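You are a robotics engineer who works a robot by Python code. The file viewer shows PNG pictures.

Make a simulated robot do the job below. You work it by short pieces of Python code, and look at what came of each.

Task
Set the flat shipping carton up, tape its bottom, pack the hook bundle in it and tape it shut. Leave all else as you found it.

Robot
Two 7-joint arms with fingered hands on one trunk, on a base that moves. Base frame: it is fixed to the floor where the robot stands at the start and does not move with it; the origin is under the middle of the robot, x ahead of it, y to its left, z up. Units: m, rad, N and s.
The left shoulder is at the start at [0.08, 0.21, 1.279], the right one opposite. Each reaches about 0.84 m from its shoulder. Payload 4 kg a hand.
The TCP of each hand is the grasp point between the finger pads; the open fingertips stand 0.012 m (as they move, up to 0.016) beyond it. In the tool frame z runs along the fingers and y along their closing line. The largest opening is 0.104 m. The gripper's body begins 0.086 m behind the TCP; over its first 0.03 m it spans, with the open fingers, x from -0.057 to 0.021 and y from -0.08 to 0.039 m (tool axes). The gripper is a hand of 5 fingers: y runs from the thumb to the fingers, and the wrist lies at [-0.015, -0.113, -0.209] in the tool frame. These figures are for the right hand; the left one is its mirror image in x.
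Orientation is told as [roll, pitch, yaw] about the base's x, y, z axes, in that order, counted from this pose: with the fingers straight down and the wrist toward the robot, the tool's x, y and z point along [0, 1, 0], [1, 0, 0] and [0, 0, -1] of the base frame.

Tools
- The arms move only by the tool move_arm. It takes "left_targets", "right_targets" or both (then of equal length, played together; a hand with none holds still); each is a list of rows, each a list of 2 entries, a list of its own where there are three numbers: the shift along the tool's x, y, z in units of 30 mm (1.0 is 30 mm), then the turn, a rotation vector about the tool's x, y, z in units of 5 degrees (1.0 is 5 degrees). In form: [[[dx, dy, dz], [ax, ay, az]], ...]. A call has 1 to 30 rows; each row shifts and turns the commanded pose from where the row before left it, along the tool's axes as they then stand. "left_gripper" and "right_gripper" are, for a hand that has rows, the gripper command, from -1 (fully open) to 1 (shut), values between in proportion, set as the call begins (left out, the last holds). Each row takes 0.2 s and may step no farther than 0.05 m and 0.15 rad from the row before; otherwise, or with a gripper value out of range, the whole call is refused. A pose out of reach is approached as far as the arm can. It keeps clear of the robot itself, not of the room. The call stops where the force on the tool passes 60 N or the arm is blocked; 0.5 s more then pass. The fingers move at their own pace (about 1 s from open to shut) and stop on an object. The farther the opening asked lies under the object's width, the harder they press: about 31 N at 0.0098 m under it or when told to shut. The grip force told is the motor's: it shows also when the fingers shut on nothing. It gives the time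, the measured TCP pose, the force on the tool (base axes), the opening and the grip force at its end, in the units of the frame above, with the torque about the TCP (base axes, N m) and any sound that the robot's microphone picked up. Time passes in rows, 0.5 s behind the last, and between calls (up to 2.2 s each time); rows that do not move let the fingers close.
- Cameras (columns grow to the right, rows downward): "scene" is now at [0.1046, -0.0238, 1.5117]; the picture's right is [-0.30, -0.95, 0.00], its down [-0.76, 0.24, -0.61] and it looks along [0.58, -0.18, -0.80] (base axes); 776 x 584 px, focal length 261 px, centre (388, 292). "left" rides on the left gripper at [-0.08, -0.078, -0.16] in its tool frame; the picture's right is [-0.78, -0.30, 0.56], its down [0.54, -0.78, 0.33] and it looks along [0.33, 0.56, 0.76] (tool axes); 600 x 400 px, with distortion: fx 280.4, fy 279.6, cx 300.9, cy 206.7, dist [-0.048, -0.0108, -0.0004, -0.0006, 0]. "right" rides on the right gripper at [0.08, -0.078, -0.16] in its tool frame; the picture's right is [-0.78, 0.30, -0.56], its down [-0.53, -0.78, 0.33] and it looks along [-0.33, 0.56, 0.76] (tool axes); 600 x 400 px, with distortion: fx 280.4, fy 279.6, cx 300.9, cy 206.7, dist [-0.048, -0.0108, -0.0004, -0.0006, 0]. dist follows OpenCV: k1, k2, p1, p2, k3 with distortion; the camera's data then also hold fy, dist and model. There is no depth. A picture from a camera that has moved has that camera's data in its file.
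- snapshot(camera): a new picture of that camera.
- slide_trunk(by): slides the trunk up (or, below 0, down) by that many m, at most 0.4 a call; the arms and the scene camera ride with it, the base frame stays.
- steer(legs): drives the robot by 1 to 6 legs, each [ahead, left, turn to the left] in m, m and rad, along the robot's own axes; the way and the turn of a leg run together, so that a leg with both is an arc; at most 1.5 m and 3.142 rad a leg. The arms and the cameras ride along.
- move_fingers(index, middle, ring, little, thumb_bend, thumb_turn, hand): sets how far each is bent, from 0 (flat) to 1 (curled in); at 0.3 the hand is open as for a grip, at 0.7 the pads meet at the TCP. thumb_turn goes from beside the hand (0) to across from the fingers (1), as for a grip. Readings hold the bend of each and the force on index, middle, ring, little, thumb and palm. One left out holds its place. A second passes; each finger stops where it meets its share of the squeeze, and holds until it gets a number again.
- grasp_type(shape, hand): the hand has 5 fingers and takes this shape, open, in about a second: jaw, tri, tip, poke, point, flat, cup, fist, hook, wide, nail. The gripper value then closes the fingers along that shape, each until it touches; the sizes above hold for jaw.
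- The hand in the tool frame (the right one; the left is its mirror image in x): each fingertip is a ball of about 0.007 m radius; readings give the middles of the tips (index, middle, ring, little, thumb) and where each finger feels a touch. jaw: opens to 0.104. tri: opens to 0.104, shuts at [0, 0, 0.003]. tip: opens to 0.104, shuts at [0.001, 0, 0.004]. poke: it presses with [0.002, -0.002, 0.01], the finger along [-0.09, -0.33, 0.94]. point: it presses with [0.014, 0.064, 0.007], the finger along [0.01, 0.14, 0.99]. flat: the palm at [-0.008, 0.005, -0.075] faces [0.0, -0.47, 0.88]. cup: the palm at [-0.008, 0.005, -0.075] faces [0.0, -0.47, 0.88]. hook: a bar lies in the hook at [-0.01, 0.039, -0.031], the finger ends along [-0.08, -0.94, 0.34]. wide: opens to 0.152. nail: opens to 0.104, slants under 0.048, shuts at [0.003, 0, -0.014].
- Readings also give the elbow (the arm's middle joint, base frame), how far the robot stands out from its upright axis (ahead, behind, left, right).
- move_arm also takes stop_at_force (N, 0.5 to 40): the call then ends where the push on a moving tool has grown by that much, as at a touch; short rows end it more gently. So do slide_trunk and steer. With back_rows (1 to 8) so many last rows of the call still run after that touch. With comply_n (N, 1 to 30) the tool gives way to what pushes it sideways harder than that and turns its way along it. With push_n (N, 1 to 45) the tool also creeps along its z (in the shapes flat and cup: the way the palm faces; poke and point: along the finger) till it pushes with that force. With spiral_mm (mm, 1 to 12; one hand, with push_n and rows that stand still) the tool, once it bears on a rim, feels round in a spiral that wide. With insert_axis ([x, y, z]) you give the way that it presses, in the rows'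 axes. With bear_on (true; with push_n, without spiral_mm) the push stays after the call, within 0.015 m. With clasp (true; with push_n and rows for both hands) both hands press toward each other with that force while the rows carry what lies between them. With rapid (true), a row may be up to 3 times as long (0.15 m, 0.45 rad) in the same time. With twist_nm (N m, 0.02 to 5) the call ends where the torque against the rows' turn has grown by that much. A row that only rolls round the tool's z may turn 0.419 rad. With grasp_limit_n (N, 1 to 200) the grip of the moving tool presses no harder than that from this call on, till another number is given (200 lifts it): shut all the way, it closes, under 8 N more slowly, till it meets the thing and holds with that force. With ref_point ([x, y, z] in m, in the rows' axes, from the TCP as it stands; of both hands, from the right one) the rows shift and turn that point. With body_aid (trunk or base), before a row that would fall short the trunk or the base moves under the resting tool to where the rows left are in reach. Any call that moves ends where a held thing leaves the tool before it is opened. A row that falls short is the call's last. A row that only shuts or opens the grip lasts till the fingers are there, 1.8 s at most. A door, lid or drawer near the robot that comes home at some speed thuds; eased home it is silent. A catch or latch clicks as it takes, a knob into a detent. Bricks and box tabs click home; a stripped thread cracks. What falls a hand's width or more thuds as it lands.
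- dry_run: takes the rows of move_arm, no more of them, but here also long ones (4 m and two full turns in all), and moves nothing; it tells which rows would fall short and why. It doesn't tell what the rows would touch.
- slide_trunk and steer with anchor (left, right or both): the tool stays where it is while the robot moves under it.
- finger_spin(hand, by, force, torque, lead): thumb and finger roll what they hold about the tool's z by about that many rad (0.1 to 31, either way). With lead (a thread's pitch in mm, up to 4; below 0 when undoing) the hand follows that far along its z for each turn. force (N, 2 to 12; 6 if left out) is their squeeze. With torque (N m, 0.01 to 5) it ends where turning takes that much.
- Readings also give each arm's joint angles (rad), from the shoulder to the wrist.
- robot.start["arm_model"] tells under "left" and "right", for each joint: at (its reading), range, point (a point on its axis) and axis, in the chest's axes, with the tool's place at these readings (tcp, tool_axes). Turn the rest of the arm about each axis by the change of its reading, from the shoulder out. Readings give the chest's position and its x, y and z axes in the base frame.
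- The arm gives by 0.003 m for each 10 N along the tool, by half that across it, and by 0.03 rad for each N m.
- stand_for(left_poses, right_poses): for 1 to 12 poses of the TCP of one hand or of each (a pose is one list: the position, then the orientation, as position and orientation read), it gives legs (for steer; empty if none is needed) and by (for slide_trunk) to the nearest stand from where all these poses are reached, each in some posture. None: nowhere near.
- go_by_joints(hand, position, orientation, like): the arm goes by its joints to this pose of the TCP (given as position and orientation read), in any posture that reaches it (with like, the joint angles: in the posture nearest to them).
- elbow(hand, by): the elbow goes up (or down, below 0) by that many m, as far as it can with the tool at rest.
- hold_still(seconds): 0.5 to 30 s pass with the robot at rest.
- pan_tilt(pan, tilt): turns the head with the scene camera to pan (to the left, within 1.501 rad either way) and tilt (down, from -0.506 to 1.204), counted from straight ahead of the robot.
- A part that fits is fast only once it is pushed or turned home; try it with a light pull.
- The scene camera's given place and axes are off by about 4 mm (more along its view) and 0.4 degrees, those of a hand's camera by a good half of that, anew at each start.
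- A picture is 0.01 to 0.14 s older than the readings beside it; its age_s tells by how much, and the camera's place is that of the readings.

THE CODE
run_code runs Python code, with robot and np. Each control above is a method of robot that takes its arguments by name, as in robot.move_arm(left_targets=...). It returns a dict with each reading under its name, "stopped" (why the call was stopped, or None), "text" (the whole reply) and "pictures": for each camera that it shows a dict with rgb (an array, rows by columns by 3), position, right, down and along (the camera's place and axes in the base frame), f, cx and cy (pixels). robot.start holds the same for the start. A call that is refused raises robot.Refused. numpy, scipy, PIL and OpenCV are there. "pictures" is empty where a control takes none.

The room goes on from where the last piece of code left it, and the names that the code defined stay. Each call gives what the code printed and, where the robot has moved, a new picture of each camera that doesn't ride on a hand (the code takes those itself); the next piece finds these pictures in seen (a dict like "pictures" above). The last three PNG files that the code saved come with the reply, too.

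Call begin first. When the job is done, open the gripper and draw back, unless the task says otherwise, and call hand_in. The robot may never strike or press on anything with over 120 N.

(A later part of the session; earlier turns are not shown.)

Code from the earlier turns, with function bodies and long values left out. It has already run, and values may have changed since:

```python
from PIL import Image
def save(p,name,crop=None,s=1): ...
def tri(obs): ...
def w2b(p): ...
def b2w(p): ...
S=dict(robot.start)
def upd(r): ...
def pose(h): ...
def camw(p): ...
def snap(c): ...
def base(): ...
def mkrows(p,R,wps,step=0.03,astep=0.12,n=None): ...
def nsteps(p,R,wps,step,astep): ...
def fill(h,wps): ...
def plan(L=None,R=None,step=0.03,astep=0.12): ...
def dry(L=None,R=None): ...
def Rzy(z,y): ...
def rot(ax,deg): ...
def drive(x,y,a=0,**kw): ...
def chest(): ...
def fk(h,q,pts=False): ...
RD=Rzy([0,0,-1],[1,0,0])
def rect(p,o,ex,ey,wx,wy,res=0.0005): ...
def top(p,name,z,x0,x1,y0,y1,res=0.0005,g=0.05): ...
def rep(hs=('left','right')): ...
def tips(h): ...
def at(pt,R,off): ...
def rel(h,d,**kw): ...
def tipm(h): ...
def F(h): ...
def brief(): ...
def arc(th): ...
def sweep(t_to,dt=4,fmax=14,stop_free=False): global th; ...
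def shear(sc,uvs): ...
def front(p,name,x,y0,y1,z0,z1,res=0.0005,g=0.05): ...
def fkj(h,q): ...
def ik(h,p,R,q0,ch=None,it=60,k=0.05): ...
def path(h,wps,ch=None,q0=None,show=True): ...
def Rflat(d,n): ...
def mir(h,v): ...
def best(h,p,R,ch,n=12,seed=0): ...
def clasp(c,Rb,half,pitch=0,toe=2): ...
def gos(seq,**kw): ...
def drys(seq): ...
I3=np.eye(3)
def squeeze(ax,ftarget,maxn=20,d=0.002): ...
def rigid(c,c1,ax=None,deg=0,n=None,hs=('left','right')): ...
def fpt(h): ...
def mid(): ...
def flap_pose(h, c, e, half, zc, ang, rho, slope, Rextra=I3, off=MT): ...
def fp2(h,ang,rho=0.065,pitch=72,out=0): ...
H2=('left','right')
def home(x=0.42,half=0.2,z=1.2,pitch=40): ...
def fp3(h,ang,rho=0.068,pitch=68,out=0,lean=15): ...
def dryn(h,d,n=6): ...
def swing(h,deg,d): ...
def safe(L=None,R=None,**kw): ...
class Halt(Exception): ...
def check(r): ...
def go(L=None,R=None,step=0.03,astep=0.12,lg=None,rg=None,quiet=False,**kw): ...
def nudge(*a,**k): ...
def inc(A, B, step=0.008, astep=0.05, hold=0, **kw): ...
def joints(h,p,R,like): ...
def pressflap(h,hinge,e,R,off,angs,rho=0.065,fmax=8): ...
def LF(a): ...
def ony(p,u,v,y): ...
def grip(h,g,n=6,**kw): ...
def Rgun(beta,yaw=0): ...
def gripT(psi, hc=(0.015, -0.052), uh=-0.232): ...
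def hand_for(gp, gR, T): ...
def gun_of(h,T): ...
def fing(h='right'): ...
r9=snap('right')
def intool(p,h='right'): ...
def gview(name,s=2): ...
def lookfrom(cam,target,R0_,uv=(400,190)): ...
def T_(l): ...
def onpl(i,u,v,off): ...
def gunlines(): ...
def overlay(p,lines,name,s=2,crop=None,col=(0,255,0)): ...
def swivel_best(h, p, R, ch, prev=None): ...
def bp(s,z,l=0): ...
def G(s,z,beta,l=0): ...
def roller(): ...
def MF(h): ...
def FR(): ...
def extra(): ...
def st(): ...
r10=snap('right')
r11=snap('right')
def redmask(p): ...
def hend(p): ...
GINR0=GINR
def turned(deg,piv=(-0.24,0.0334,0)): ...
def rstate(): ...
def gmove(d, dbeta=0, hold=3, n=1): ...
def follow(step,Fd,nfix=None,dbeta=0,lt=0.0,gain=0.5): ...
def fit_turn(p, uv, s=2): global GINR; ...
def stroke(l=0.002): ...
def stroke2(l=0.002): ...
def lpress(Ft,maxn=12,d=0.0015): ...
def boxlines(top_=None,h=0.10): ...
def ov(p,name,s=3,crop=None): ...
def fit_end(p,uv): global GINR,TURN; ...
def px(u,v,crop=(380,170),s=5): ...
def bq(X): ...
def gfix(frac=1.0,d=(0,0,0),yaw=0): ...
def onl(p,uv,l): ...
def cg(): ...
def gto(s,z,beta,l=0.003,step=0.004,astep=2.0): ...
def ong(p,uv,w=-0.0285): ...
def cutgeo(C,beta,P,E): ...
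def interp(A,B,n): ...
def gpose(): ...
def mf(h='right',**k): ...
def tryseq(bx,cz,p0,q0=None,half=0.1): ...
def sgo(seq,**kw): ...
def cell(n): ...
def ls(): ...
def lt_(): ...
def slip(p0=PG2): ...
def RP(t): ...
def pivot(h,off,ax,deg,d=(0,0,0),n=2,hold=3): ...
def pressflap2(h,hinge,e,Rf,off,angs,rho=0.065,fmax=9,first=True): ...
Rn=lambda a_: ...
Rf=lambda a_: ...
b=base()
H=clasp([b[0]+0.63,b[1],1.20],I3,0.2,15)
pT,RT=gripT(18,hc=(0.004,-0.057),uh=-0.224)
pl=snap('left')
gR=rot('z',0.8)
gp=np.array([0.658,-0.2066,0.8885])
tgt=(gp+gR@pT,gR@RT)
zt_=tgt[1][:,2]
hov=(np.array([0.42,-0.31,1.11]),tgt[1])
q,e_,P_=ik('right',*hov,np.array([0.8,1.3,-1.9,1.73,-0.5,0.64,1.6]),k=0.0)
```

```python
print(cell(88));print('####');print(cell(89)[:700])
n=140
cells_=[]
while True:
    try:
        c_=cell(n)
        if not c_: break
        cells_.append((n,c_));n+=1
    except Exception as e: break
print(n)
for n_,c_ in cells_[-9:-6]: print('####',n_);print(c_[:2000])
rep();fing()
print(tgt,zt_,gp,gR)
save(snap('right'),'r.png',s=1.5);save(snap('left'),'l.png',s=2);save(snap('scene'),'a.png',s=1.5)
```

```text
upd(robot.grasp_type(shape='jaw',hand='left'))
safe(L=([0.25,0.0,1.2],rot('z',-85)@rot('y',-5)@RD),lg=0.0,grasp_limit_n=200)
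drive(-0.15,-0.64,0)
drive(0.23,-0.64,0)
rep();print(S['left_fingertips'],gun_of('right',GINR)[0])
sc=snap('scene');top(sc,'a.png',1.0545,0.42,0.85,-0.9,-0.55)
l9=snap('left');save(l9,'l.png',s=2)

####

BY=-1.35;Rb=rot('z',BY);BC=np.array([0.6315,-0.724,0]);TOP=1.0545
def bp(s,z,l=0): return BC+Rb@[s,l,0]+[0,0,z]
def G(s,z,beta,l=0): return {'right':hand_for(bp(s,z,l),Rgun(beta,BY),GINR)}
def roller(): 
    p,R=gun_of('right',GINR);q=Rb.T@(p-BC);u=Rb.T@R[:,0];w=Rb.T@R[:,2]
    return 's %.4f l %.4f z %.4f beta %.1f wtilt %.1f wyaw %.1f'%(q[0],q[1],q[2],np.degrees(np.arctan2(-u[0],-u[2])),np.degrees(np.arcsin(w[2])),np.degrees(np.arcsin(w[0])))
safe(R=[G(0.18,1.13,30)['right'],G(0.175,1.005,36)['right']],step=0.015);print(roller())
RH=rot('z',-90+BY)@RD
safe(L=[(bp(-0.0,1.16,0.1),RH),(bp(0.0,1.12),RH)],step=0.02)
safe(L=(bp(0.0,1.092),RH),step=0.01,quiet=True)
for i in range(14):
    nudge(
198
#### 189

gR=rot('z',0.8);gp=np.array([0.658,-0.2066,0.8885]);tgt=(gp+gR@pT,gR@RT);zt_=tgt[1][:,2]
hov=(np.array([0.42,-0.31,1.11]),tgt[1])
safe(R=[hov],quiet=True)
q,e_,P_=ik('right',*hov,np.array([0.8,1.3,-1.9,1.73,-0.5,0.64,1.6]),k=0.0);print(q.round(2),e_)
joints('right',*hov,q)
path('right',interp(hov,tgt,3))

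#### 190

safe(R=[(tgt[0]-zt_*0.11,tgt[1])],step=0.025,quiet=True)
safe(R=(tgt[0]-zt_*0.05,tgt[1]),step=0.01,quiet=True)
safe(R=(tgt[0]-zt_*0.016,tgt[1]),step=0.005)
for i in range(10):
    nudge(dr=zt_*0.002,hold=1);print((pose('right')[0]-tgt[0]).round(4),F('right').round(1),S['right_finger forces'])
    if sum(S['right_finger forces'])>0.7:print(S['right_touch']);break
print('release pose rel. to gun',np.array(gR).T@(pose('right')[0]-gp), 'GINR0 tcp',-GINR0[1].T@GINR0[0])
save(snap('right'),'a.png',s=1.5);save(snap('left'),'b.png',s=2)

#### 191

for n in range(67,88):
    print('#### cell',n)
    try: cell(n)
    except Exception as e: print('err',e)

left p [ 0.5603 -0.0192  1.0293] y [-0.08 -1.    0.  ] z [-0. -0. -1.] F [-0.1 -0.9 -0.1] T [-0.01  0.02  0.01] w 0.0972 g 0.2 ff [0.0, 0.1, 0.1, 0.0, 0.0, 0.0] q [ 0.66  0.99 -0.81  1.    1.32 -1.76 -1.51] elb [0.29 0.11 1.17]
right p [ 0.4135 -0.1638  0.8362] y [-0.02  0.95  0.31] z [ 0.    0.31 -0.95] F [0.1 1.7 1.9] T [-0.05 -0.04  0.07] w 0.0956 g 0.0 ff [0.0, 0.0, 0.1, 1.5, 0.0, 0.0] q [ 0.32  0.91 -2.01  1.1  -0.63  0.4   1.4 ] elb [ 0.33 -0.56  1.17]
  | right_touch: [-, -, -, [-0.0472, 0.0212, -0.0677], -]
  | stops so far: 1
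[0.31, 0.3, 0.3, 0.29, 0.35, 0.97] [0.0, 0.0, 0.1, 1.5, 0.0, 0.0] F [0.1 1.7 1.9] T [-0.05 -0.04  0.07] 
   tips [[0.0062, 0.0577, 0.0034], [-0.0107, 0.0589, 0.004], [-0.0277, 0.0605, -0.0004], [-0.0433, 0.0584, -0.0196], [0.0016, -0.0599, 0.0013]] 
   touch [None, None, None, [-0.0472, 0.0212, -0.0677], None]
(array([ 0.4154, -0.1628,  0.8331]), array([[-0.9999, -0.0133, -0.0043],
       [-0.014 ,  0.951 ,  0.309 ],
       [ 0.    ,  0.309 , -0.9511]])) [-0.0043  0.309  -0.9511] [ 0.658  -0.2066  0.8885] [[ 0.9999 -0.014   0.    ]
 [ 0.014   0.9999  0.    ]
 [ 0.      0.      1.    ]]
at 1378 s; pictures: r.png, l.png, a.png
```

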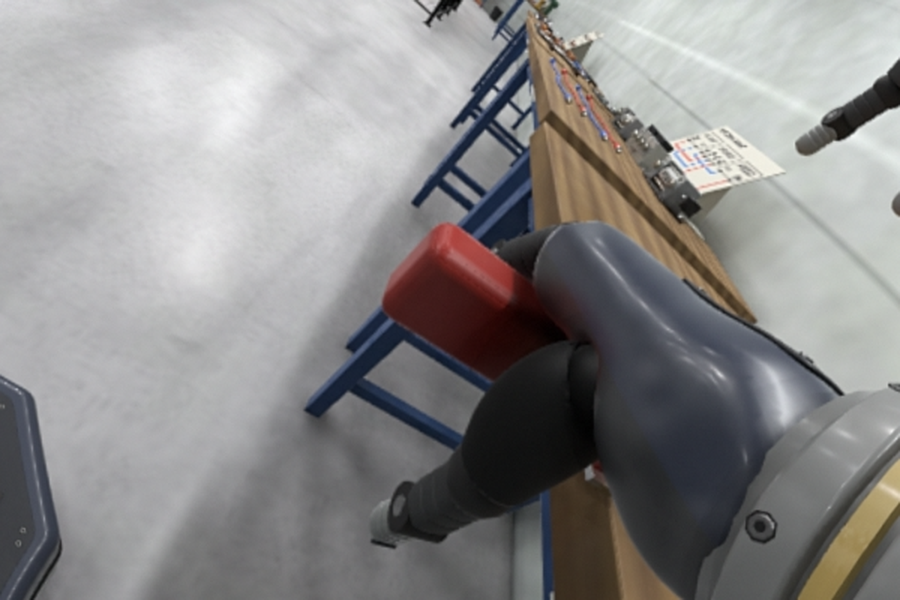

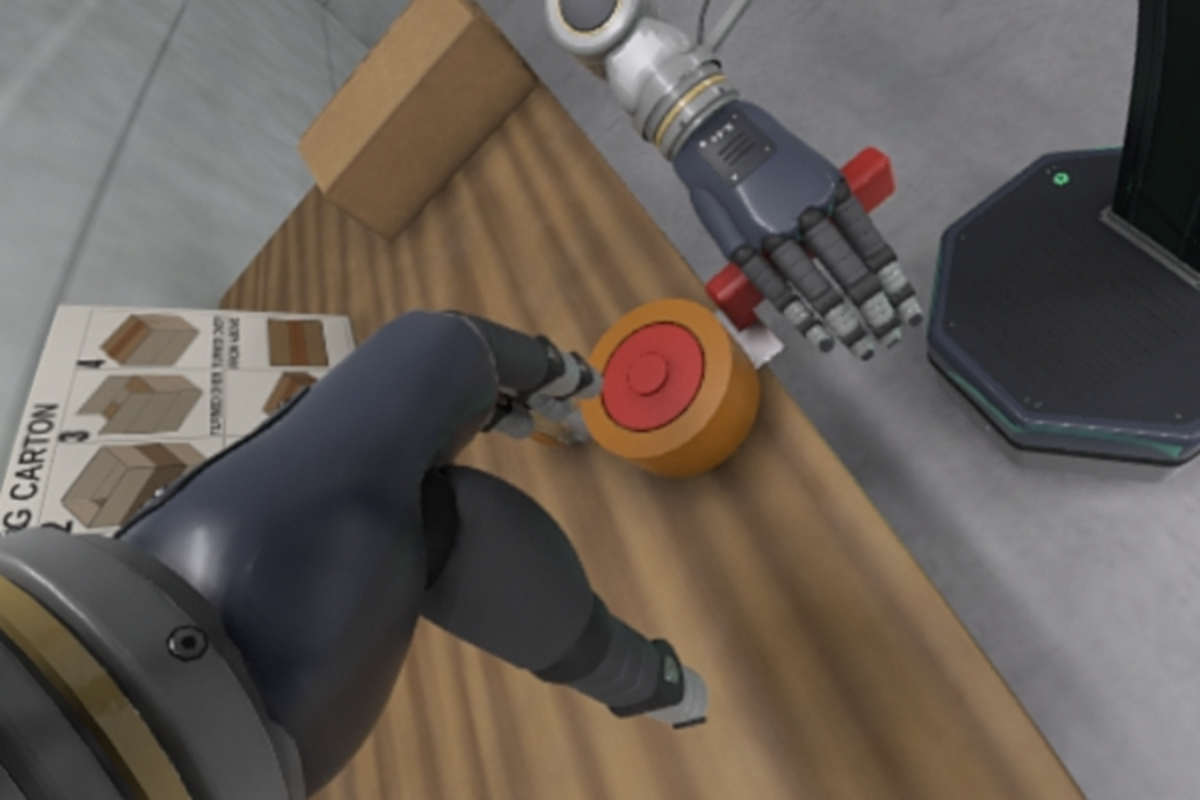

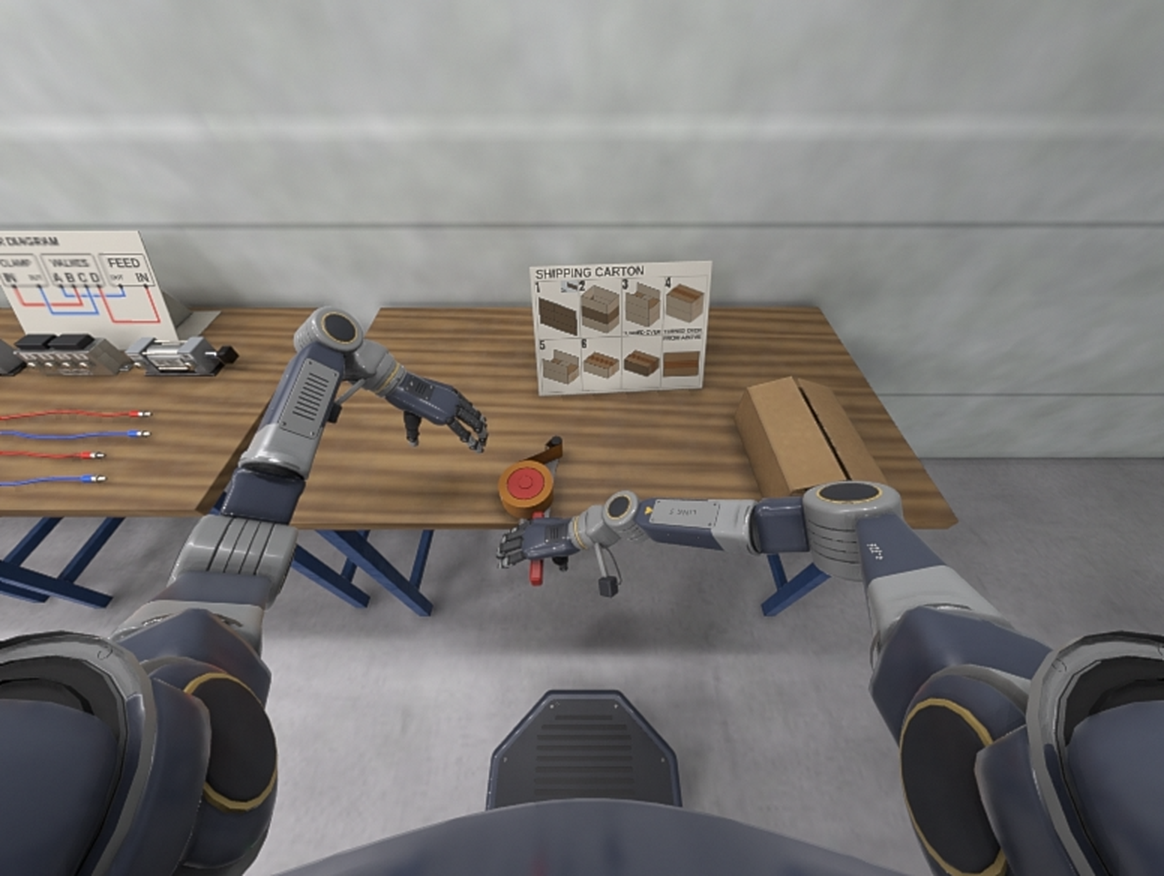

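```python
nudge(dr=tgt[1][:,1]*0.005-zt_*0.001)
for bnd in(0.55,0.75,1.0):
    upd(robot.move_fingers(hand='right',index=bnd,middle=bnd,ring=bnd,little=bnd,thumb_bend=min(bnd,0.6)));fing()
upd(robot.hold_still(seconds=1.5));fing()
upd(robot.move_fingers(hand='right',index=1,middle=1,ring=1,little=1));fing()
save(snap('right'),'r.png',s=1.5);save(snap('left'),'l.png',s=2)
```

```text
[0.54, 0.55, 0.55, 0.55, 0.55, 0.98] [0.1, 0.0, 0.0, 0.0, 0.1, 0.1] F [-0.3  0.  -0.1] T [-0.05 -0.03 -0.01] 
   tips [[0.0057, 0.027, 0.005], [-0.0111, 0.0272, 0.0041], [-0.028, 0.0273, 0.0005], [-0.0424, 0.0286, -0.0127], [0.004, -0.0281, 0.0035]] 
   touch None
[0.75, 0.75, 0.75, 0.78, 0.61, 0.98] [0.0, 0.1, 0.0, 0.4, 0.0, 0.0] F [-0.6  0.5  0.1] T [-0.03 -0.01  0.  ] 
   tips [[0.005, -0.0047, -0.0033], [-0.0107, -0.0028, -0.0049], [-0.0261, -0.0038, -0.0087], [-0.0345, -0.007, -0.0234], [0.0053, -0.0209, 0.0041]] 
   touch None
[0.83, 0.89, 0.89, 0.9, 0.49, 1.0] [0.1, 0.0, 0.0, 1.8, 2.9, 1.8] F [-0.6  0.4 -0.2] T [0.06 0.14 0.02] 
   tips [[0.0041, -0.0173, -0.0206], [-0.0101, -0.02, -0.0353], [-0.0219, -0.0239, -0.0403], [-0.0298, -0.0232, -0.0471], [-0.0003, -0.023, 0.0031]] 
   touch [None, None, None, [-0.0369, -0.0114, -0.0461], [0.0022, -0.022, -0.0633]]
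[0.92, 0.94, 0.92, 0.91, 0.47, 1.0] [0.0, 6.6, 0.1, 2.7, 6.1, 8.7] F [ 0.6 -0.4  0.5] T [0.05 0.35 0.  ] 
   tips [[0.0043, -0.0158, -0.0419], [-0.0088, -0.0157, -0.046], [-0.0221, -0.0208, -0.0473], [-0.0314, -0.0228, -0.0491], [-0.0022, -0.0206, 0.003]] 
   touch [None, [-0.0094, -0.014, -0.0498], None, [-0.0374, -0.0106, -0.0468], [0.0005, -0.0231, -0.0598]]
[0.94, 0.94, 0.93, 0.9, 0.46, 1.0] [7.6, 6.6, 12.8, 0.0, 4.7, 20.9] F [-0.2 -0.6 -0.2] T [ 0.1   0.45 -0.03] 
   tips [[0.0045, -0.0123, -0.0467], [-0.0095, -0.0151, -0.0472], [-0.0236, -0.0185, -0.0488], [-0.0336, -0.0194, -0.0472], [-0.0025, -0.0213, 0.0028]] 
   touch [[0.0044, -0.012, -0.0527], [-0.0103, -0.0129, -0.0506], [-0.0249, -0.0178, -0.051], None, [0.0024, -0.0205, -0.0626]]
at 1388 s; pictures: scene, r.png, l.png
```

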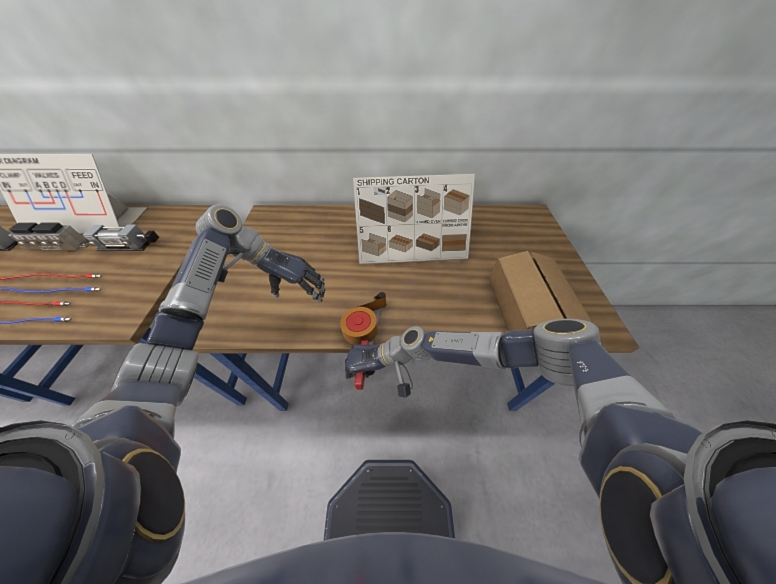

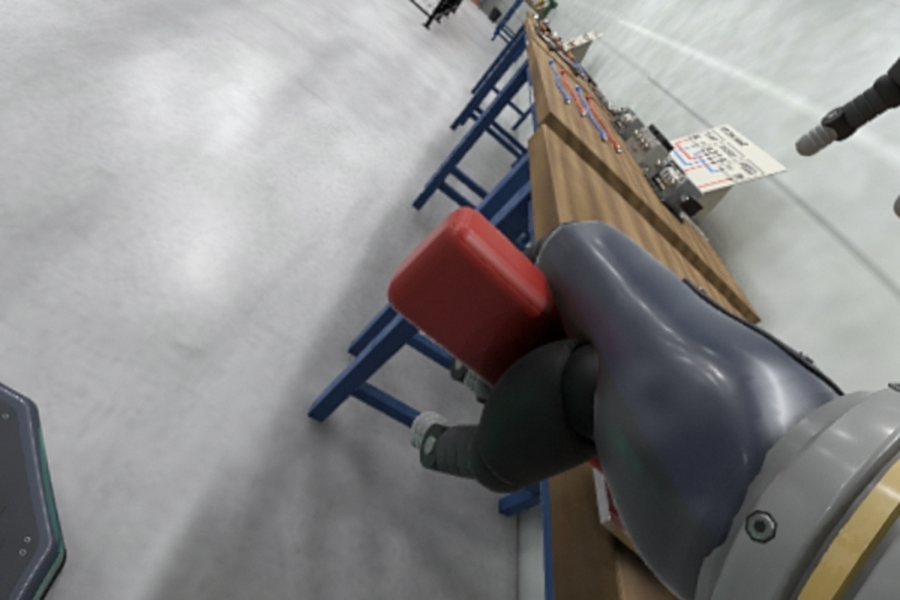

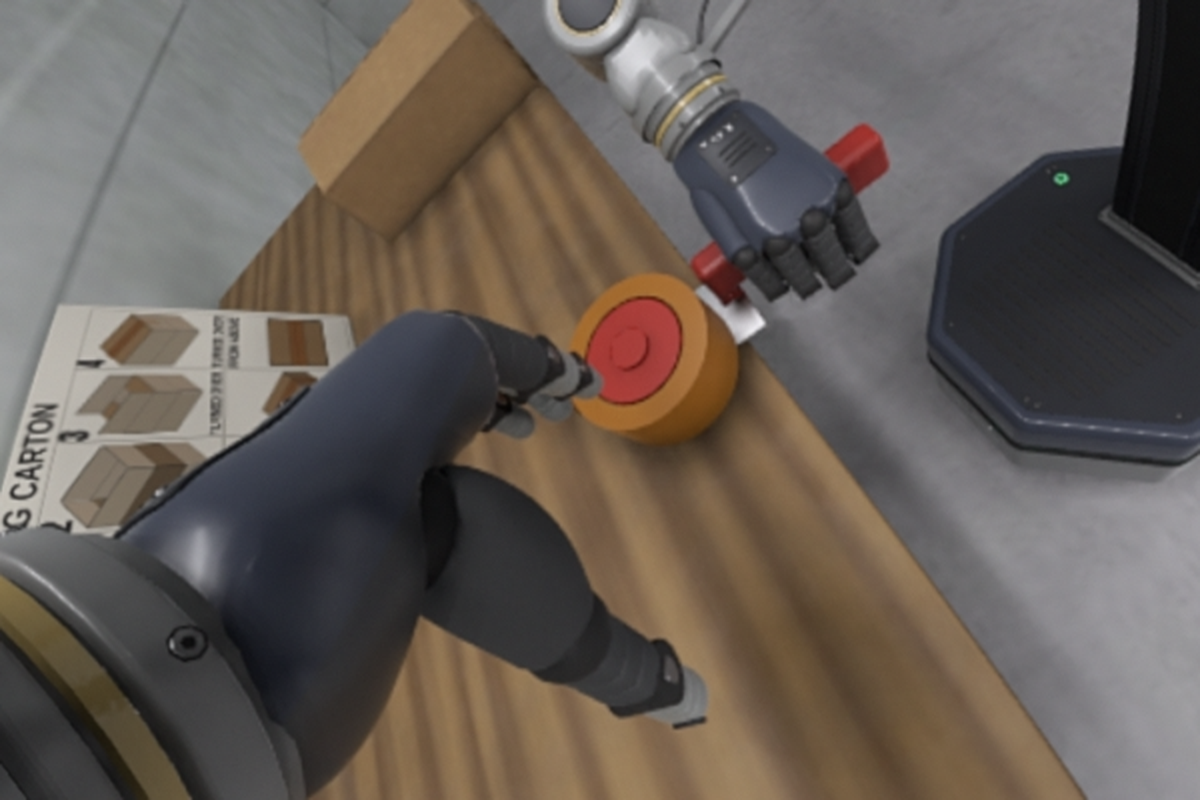

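```python
upd(robot.move_fingers(hand='right',index=1,little=1));fing()
upd(robot.move_fingers(hand='right',index=1));fing()
upd(robot.move_fingers(hand='right',little=1));fing()
upd(robot.hold_still(seconds=1));fing()
r9b=snap('right');print(hend(r9b),hend(r9),hend(r10),hend(r11))
A_=np.asarray(r9['rgb'])[120:300,240:420];B_=np.asarray(r9b['rgb'])[120:300,240:420]
Image.fromarray(np.hstack([A_,B_]).astype(np.uint8)).resize((1440,720),Image.LANCZOS).save('a.png')
```

```text
[0.94, 0.94, 0.93, 0.91, 0.46, 1.0] [8.1, 5.6, 19.4, 20.3, 6.8, 34.1] F [-0.6  0.2 -0.4] T [ 0.06  0.51 -0.03] 
   tips [[0.0041, -0.0126, -0.0478], [-0.0094, -0.0148, -0.0481], [-0.0244, -0.0203, -0.0496], [-0.0349, -0.0199, -0.0511], [-0.0025, -0.0213, 0.0028]] 
   touch [[0.0045, -0.0124, -0.0525], [-0.01, -0.0125, -0.0521], [-0.026, -0.021, -0.0522], [-0.0315, -0.02, -0.052], [0.0015, -0.0209, -0.0636]]
[0.94, 0.95, 0.93, 0.92, 0.46, 1.0] [8.9, 7.4, 18.9, 20.6, 7.4, 36.4] F [-0.3 -0.1 -0.3] T [0.1  0.52 0.03] 
   tips [[0.0044, -0.0134, -0.048], [-0.0094, -0.0148, -0.0481], [-0.0244, -0.0203, -0.0496], [-0.0349, -0.0199, -0.0511], [-0.0025, -0.0213, 0.0028]] 
   touch [[0.0051, -0.0112, -0.0526], [-0.0102, -0.0128, -0.0516], [-0.026, -0.0196, -0.0517], [-0.0316, -0.0207, -0.0516], [0.0021, -0.0208, -0.063]]
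[0.94, 0.94, 0.93, 0.91, 0.46, 1.0] [8.9, 7.3, 15.4, 14.4, 5.5, 33.2] F [-0.1  1.1  1.1] T [ 0.06  0.51 -0.03] 
   tips [[0.0044, -0.0134, -0.048], [-0.0094, -0.0148, -0.0481], [-0.0238, -0.0192, -0.0498], [-0.0351, -0.0189, -0.05], [-0.0025, -0.0213, 0.0028]] 
   touch [[0.0047, -0.0112, -0.052], [-0.0103, -0.0132, -0.0523], [-0.026, -0.0183, -0.0525], [-0.0333, -0.0182, -0.0519], [0.0032, -0.021, -0.064]]
[0.94, 0.94, 0.93, 0.91, 0.46, 1.0] [8.9, 7.4, 15.4, 14.6, 5.4, 33.2] F [ 0.8 -0.8  0. ] T [0.06 0.53 0.  ] 
   tips [[0.0044, -0.0134, -0.048], [-0.0094, -0.0148, -0.0481], [-0.0238, -0.0192, -0.0498], [-0.0351, -0.0189, -0.05], [-0.0025, -0.0213, 0.0028]] 
   touch [[0.0057, -0.0114, -0.052], [-0.01, -0.0129, -0.0524], [-0.0268, -0.0198, -0.0531], [-0.032, -0.0192, -0.0518], [0.0028, -0.0209, -0.0636]]
[np.float64(-313.2), np.float64(-4.4), np.float64(98.1)] [np.float64(-316.8), np.float64(-4.0), np.float64(97.9)] [np.float64(-319.6), np.float64(3.2), np.float64(93.1)] [np.float64(-319.6), np.float64(3.5), np.float64(93.7)]
at 1394 s; pictures: scene, a.png
```

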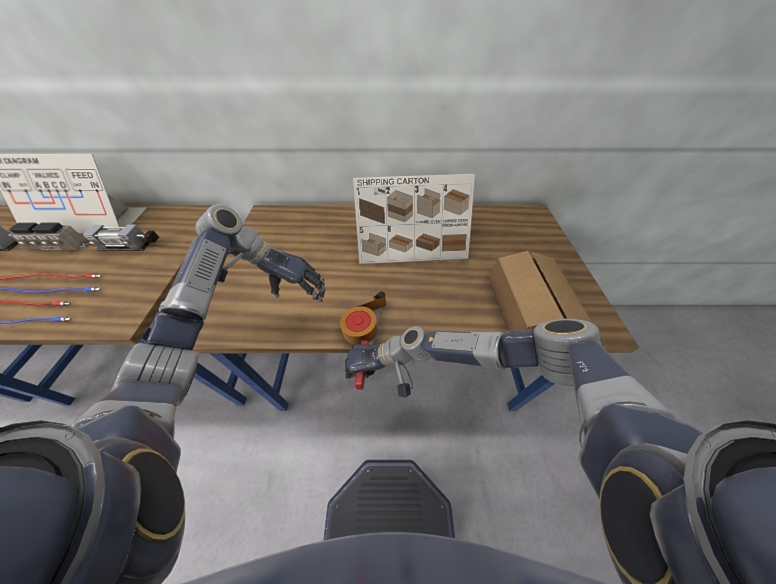

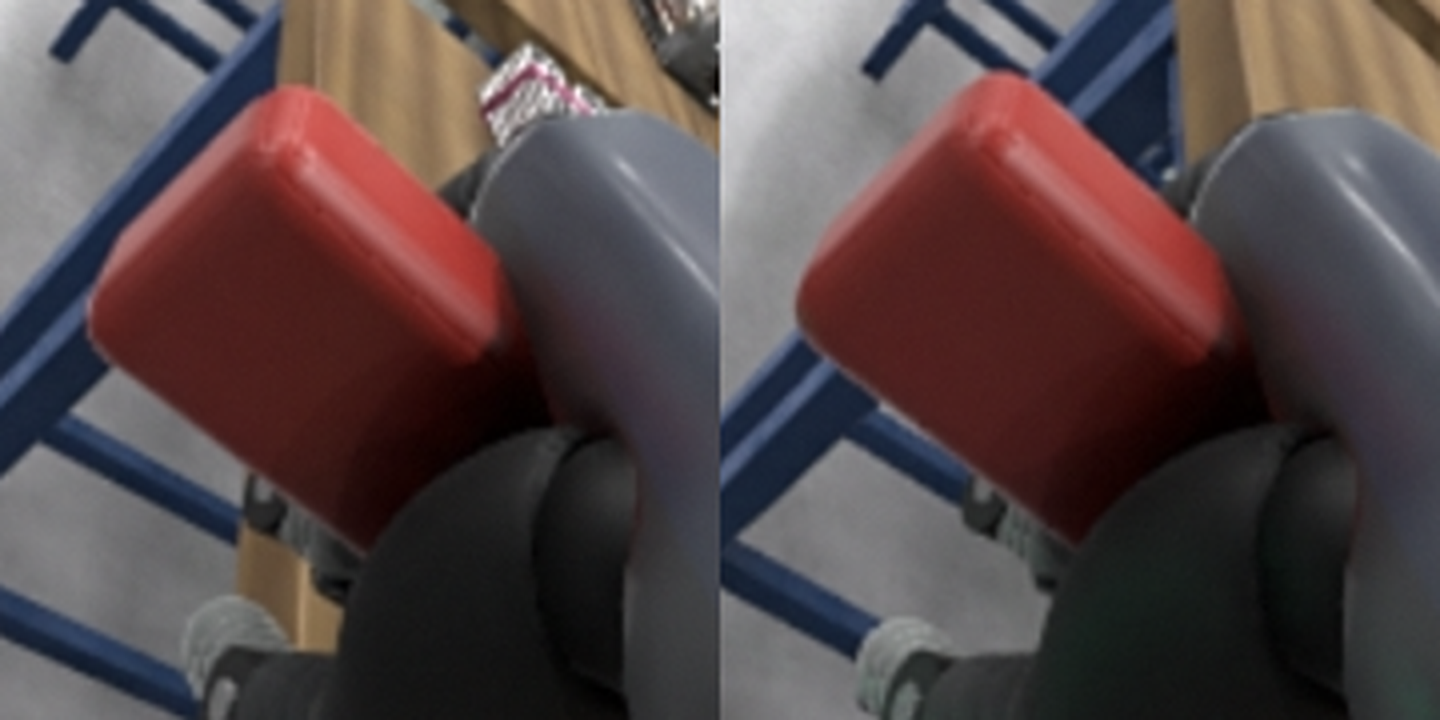

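```python
nudge(dr=[0,0,0.02],n=5,hold=3);fing()
upd(robot.move_fingers(hand='right',thumb_bend=1.0));fing()
nudge(dr=[0,-0.04,0.08],n=8,hold=3);fing()
GINR_old0=GINR0
GINR=turned(0)
l9=snap('left');gp_,gR_=gun_of('right',GINR);print(gp_,gR_.round(3))
overlay(l9,[gp_+l@gR_.T for l in gunlines()],'l.png',2)
sc=snap('scene');overlay(sc,[gp_+l@gR_.T for l in gunlines()],'a.png',6,(320,250,470,400))
```

```text
[0.94, 0.94, 0.93, 0.91, 0.46, 1.0] [8.9, 7.2, 15.3, 14.4, 5.4, 33.2] F [ 0.2 -1.  -4.5] T [0.08 0.52 0.01] 
   tips [[0.0044, -0.0134, -0.048], [-0.0094, -0.0148, -0.0481], [-0.0238, -0.0192, -0.0498], [-0.0351, -0.0189, -0.05], [-0.0025, -0.0213, 0.0028]] 
   touch [[0.0049, -0.0112, -0.052], [-0.0097, -0.013, -0.052], [-0.0257, -0.0186, -0.0518], [-0.0332, -0.0187, -0.0519], [0.0028, -0.0208, -0.0641]]
[0.94, 0.94, 0.93, 0.91, 0.47, 1.0] [8.7, 7.2, 13.0, 12.5, 2.6, 33.3] F [ 0.1  0.  -4. ] T [ 0.07  0.53 -0.02] 
   tips [[0.0044, -0.0134, -0.048], [-0.0094, -0.0148, -0.0481], [-0.0238, -0.0192, -0.0498], [-0.0349, -0.0176, -0.0501], [-0.006, -0.0224, 0.0022]] 
   touch [[0.0059, -0.0107, -0.052], [-0.01, -0.013, -0.0522], [-0.0253, -0.0173, -0.0533], [-0.0343, -0.0185, -0.0514], [0.0029, -0.0202, -0.0658]]
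[0.94, 0.94, 0.93, 0.91, 0.48, 1.0] [8.6, 7.1, 12.8, 12.8, 2.4, 33.4] F [ 0.1  0.4 -5.4] T [0.11 0.52 0.01] 
   tips [[0.0044, -0.0134, -0.048], [-0.0094, -0.0148, -0.0481], [-0.0238, -0.0192, -0.0498], [-0.0349, -0.0176, -0.0501], [-0.0052, -0.0218, 0.0023]] 
   touch [[0.0051, -0.0108, -0.0519], [-0.0096, -0.013, -0.0523], [-0.0251, -0.0184, -0.0533], [-0.0342, -0.0181, -0.052], [0.0035, -0.0201, -0.0664]]
[ 0.6529 -0.2806  0.9969] [[ 0.997  0.075  0.018]
 [-0.075  0.996  0.042]
 [-0.015 -0.043  0.999]]
at 1402 s; pictures: scene, l.png, a.png
```

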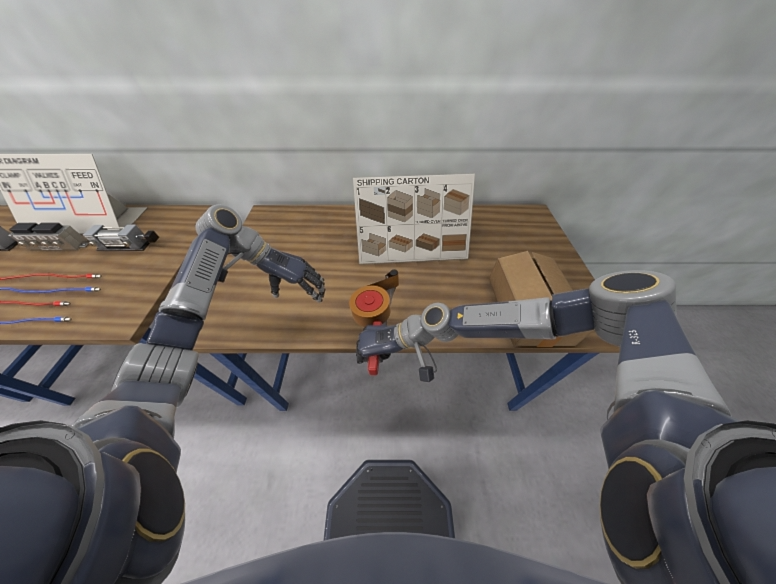

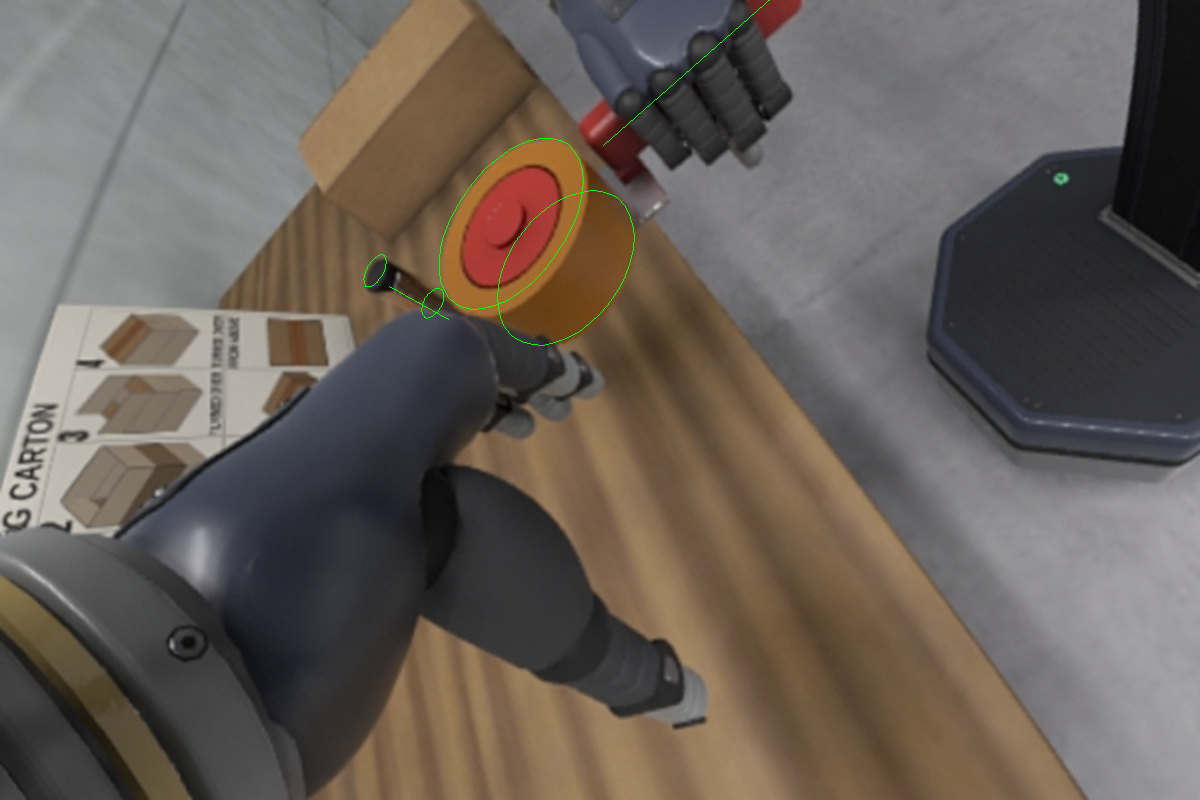

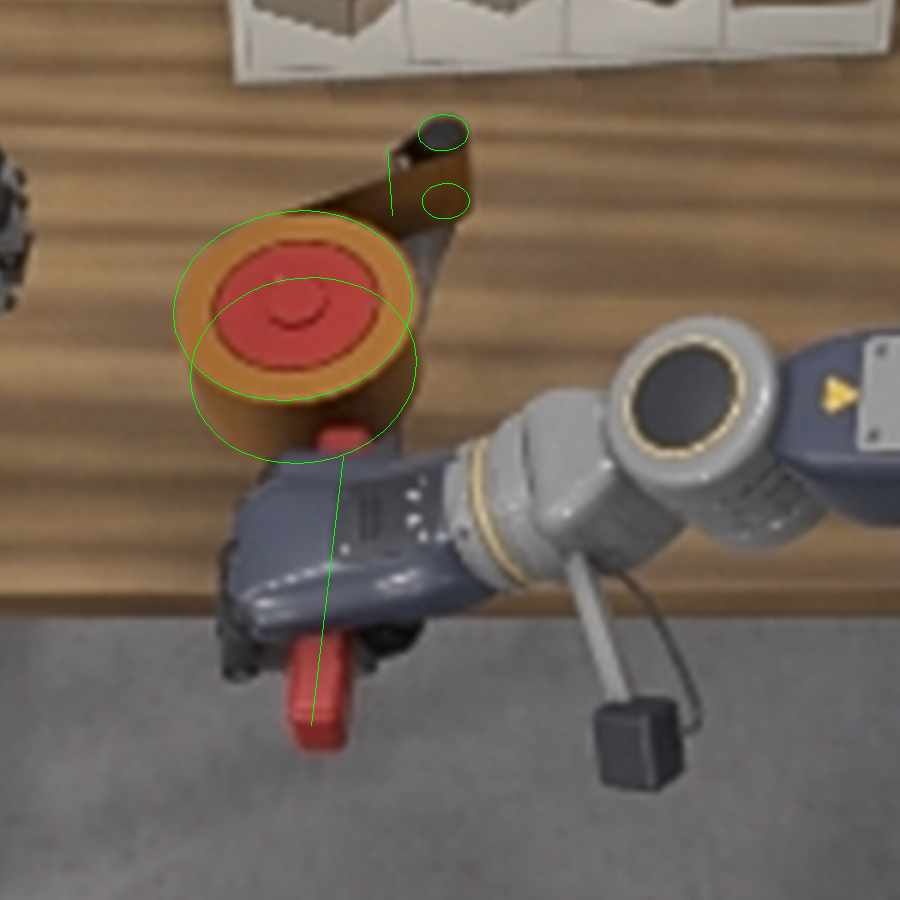

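```python
BC=np.array([0.634,-0.728,0]);BY=2.0;Rb=rot('z',BY);ex,ey=Rb[:,0],Rb[:,1];TOP=0.965
print(base(),chest()[0]);rep()
A=pose('right')
w0=hand_for([0.66,-0.30,1.03],rot('z',-4),GINR)
w1=hand_for([0.60,-0.33,1.06],Rgun(-35,0),GINR)
w2=hand_for([0.55,-0.35,1.07],Rgun(0,0),GINR)
w3=hand_for([0.54,-0.35,1.07],Rgun(25,0),GINR)
print(A[0],w1[0],w2[0],w3[0])
o=path('right',interp(A,w0,1)+interp(w0,w1,5)+interp(w1,w2,3)+interp(w2,w3,3))
dry(R=[w0,w1,w2,w3])
q3=o[-1][0]
print('--- start')
for ch in([0.234,-0.64,1.36,0],[0.26,-0.64,1.33,0]):
    path('right',[G(0.18,1.04,30)['right'],G(0.175,0.915,36)['right'],G(0.14,0.915,36)['right'],G(0.14,0.97,36)['right'],G(0.08,0.977,15)['right']],ch=ch,q0=q3)
    path('left',[(bp(0,0.97),rot('z',-90+BY)@RD)],ch=ch)
```

```text
[ 0.0233 -0.2584 -0.001 ] [ 0.0314 -0.2618  1.3454]
left p [ 0.5607 -0.0193  1.0292] y [-0.08 -1.    0.  ] z [-0. -0. -1.] F [0.1 0.2 0.1] T [ 0.02  0.03 -0.03] w 0.0972 g 0.1 ff [0.0, 0.0, 0.0, 0.1, 0.0, 0.0] q [ 0.66  0.99 -0.81  1.    1.32 -1.76 -1.51] elb [0.29 0.11 1.17]
right p [ 0.4143 -0.2009  0.9385] y [-0.01  0.95  0.3 ] z [-0.    0.3  -0.95] F [ 0.1  0.4 -5.4] T [0.11 0.52 0.01] w 0.0369 g 38.7 ff [8.6, 7.1, 12.8, 12.8, 2.4, 33.4] q [ 0.47  1.25 -2.14  1.48 -0.58  0.31  1.61] elb [ 0.36 -0.62  1.26]
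  | left_mean force: [-0.07, -0.17, 0.11]
  | right_mean force: [0.1, -0.03, -3.86]
  | right_touch: [[0.0051, -0.0108, -0.0519], [-0.0096, -0.013, -0.0523], [-0.0251, -0.0184, -0.0533], [-0.0342, -0.0181, -0.052], [0.0035, -0.0201, -0.0664]]
  | stops so far: 1
[ 0.4143 -0.2009  0.9385] [ 0.5131 -0.2707  1.296 ] [ 0.6142 -0.2907  1.3131] [ 0.7009 -0.2907  1.2632]
r q [ 0.64  1.17 -1.99  1.55 -0.94  0.47  1.82] err 0.000 margin 0.58 j3 elb [ 0.32 -0.65  1.23] wr [ 0.44 -0.4   1.13]
r q [ 0.88  0.93 -1.76  1.56 -0.91  0.7   1.81] err 0.000 margin 0.81 j3 elb [ 0.25 -0.67  1.17] wr [ 0.45 -0.45  1.13]
r q [ 1.01  0.79 -1.66  1.58 -0.74  0.76  1.82] err 0.000 margin 0.86 j1 elb [ 0.21 -0.66  1.14] wr [ 0.44 -0.48  1.13]
r q [ 1.09  0.7  -1.63  1.63 -0.51  0.69  1.82] err 0.000 margin 0.78 j1 elb [ 0.18 -0.65  1.12] wr [ 0.43 -0.48  1.13]
r q [ 1.13  0.6  -1.63  1.73 -0.24  0.53  1.75] err 0.000 margin 0.73 j1 elb [ 0.16 -0.63  1.1 ] wr [ 0.41 -0.46  1.15]
r q [ 1.06  0.41 -1.49  1.85 -0.    0.3   1.62] err 0.000 margin 0.71 j4 elb [ 0.15 -0.58  1.07] wr [ 0.38 -0.43  1.17]
r q [ 0.95  0.53 -1.38  1.88  0.31  0.04  1.53] err 0.000 margin 0.68 j4 elb [ 0.18 -0.6   1.08] wr [ 0.4  -0.44  1.21]
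r q [ 0.79  0.58 -1.14  1.88  0.59 -0.25  1.41] err 0.000 margin 0.69 j4 elb [ 0.21 -0.6   1.09] wr [ 0.41 -0.44  1.24]
r q [ 0.57  0.63 -0.83  1.83  0.68 -0.57  1.42] err 0.000 margin 0.74 j4 elb [ 0.24 -0.57  1.1 ] wr [ 0.44 -0.45  1.29]
r q [ 0.45  0.68 -0.7   1.73  0.71 -0.7   1.45] err 0.000 margin 0.84 j4 elb [ 0.26 -0.56  1.1 ] wr [ 0.46 -0.45  1.29]
r q [ 0.37  0.75 -0.61  1.6   0.73 -0.82  1.48] err 0.000 margin 0.96 j4 elb [ 0.28 -0.55  1.12] wr [ 0.49 -0.45  1.3 ]
r q [ 0.3   0.84 -0.54  1.45  0.77 -0.92  1.5 ] err 0.000 margin 1.09 j6 elb [ 0.31 -0.54  1.13] wr [ 0.53 -0.45  1.31]
every row is in reach
right fingertips at the last pose, as now bent (base frame): [[0.568, -0.492, 1.279], [0.562, -0.49, 1.266], [0.553, -0.488, 1.254], [0.55, -0.488, 1.244], [0.585, -0.445, 1.266]]
--- start
r q [ 0.16  1.02 -0.5   0.9   1.02 -0.75  1.2 ] err 0.000 margin 0.87 j4 elb [ 0.55 -0.9   1.19] wr [ 0.83 -0.82  1.28]
r q [ 0.03  0.99 -0.35  0.46  1.26 -0.62  0.73] err 0.000 margin 0.43 j4 elb [ 0.55 -0.86  1.18] wr [ 0.85 -0.82  1.16]
r q [ 0.1   0.83 -0.4   0.76  1.1  -0.65  0.94] err 0.000 margin 0.72 j4 elb [ 0.52 -0.88  1.14] wr [ 0.81 -0.82  1.16]
r q [ 0.13  0.86 -0.42  0.89  0.98 -0.76  1.13] err 0.000 margin 0.86 j4 elb [ 0.53 -0.88  1.15] wr [ 0.81 -0.82  1.21]
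r q [ 0.3   0.4  -0.47  1.63  0.84 -0.69  1.06] err 0.000 margin 0.94 j4 elb [ 0.4  -0.89  1.08] wr [ 0.66 -0.83  1.21]
l q [ 0.23  0.66 -1.16  1.45  0.98 -1.19 -0.64] err 0.000 margin 0.82 j6 elb [ 0.48 -0.37  1.12] wr [ 0.65 -0.61  1.18]
r q [ 0.2   0.99 -0.51  1.08  0.92 -0.85  1.35] err 0.000 margin 1.05 j4 elb [ 0.57 -0.91  1.15] wr [ 0.83 -0.82  1.28]
r q [ 0.12  0.89 -0.47  0.77  1.09 -0.68  1.04] err 0.000 margin 0.74 j4 elb [ 0.56 -0.89  1.13] wr [ 0.85 -0.82  1.16]
r q [ 0.19  0.76 -0.5   1.    0.97 -0.73  1.16] err 0.000 margin 0.96 j4 elb [ 0.53 -0.89  1.1 ] wr [ 0.81 -0.82  1.16]
r q [ 0.19  0.82 -0.48  1.1   0.89 -0.84  1.3 ] err 0.000 margin 1.06 j4 elb [ 0.54 -0.9   1.11] wr [ 0.81 -0.82  1.21]
r q [ 0.36  0.38 -0.53  1.77  0.75 -0.77  1.2 ] err 0.000 margin 0.79 j4 elb [ 0.42 -0.89  1.05] wr [ 0.66 -0.83  1.21]
l q [ 0.28  0.68 -1.23  1.6   0.97 -1.24 -0.51] err 0.000 margin 0.77 j6 elb [ 0.51 -0.36  1.09] wr [ 0.65 -0.61  1.18]
at 1404 s; pictures: scene
```

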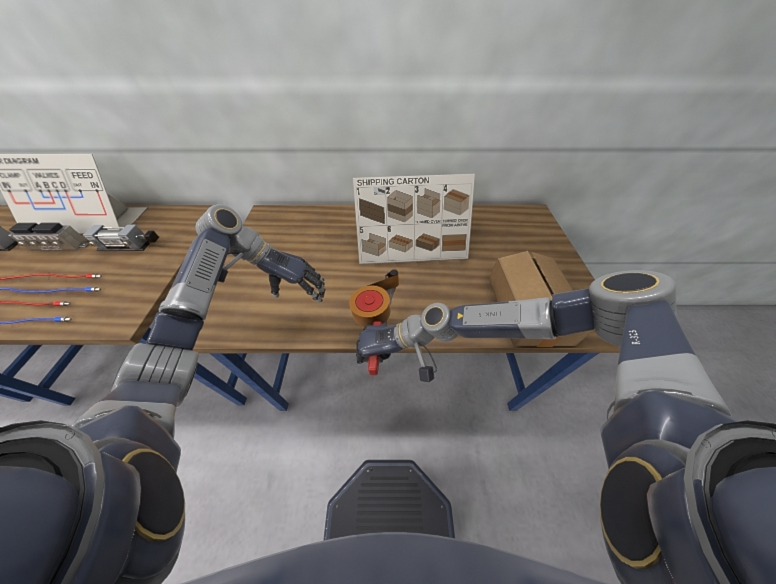

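```python
safe(R=[w0]+interp(w0,w1,5),step=0.02,astep=0.08)
safe(R=[w2],step=0.02,astep=0.08);fing()
upd(robot.move_fingers(hand='right',thumb_bend=1.0));fing()
upd(robot.hold_still(seconds=1.5));fing()
l9=snap('left');gp_,gR_=gun_of('right',GINR);print(gp_)
overlay(l9,[gp_+l@gR_.T for l in gunlines()],'l.png',2)
```

```text
right p [ 0.5115 -0.271   1.2965] y [ 0.71 -0.34  0.61] z [0.27 0.94 0.21] F [ 1.3  0.9 -4.4] T [0.24 0.24 0.03] w 0.037 g 38.2 ff [8.8, 6.9, 10.0, 11.2, 0.3, 39.1] q [ 1.06  0.41 -1.5   1.86  0.04  0.3   1.57] elb [ 0.15 -0.59  1.07]
  | right_touch: [[0.0047, -0.0107, -0.0515], [-0.0093, -0.013, -0.0522], [-0.0251, -0.0184, -0.0533], [-0.0359, -0.0167, -0.052], [0.0041, -0.0184, -0.0702]]
  | stops so far: 1
right p [ 0.6131 -0.2915  1.3125] y [ 0.94 -0.34  0.08] z [0.34 0.94 0.02] F [-0.3  0.  -2.7] T [ 0.25 -0.05  0.02] w 0.037 g 37.4 ff [8.6, 6.8, 10.1, 11.1, 0.3, 38.0] q [ 0.78  0.87 -1.21  1.83  0.45 -0.41  1.93] elb [ 0.25 -0.65  1.15]
  | right_touch: [[0.0053, -0.0105, -0.0517], [-0.0098, -0.013, -0.0513], [-0.0252, -0.018, -0.0533], [-0.0353, -0.0172, -0.0528], [0.0038, -0.0177, -0.0695]]
  | stops so far: 1
[0.94, 0.95, 0.93, 0.91, 0.48, 1.0] [8.6, 6.8, 10.1, 11.1, 0.3, 38.0] F [-0.3  0.  -2.7] T [ 0.25 -0.05  0.02] 
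   tips [[0.0044, -0.0134, -0.048], [-0.0094, -0.0148, -0.0481], [-0.0248, -0.0197, -0.0504], [-0.0358, -0.0182, -0.0501], [-0.0117, -0.0243, 0.0005]] 
   touch [[0.0053, -0.0105, -0.0517], [-0.0098, -0.013, -0.0513], [-0.0252, -0.018, -0.0533], [-0.0353, -0.0172, -0.0528], [0.0038, -0.0177, -0.0695]]
[0.94, 0.94, 0.93, 0.9, 0.88, 1.0] [7.7, 26.7, 10.1, 11.1, 25.9, 69.0] F [-0.1 -0.7 -3.8] T [ 0.22 -0.04 -0.01] 
   tips [[0.0049, -0.0125, -0.0481], [-0.0102, -0.0118, -0.0474], [-0.0243, -0.0191, -0.0496], [-0.0361, -0.0159, -0.0488], [-0.008, 0.0082, -0.0174]] 
   touch [[0.0054, -0.0097, -0.0521], [-0.0107, -0.0122, -0.0495], [-0.0255, -0.0172, -0.0526], [-0.0361, -0.0147, -0.0521], [-0.0048, -0.0221, -0.0563]]
[0.94, 0.94, 0.93, 0.9, 0.88, 1.0] [8.0, 27.0, 9.9, 11.1, 25.7, 68.9] F [-0.4  0.4 -3.8] T [ 0.28 -0.01  0.04] 
   tips [[0.0049, -0.0125, -0.0481], [-0.0102, -0.0118, -0.0474], [-0.0243, -0.0191, -0.0496], [-0.0361, -0.0159, -0.0488], [-0.008, 0.0082, -0.0174]] 
   touch [[0.0056, -0.0104, -0.0523], [-0.0101, -0.0121, -0.0488], [-0.0258, -0.0166, -0.0529], [-0.0358, -0.0154, -0.052], [-0.0054, -0.0215, -0.0557]]
[ 0.5493 -0.3503  1.0693]
at 1418 s; pictures: scene, l.png
```

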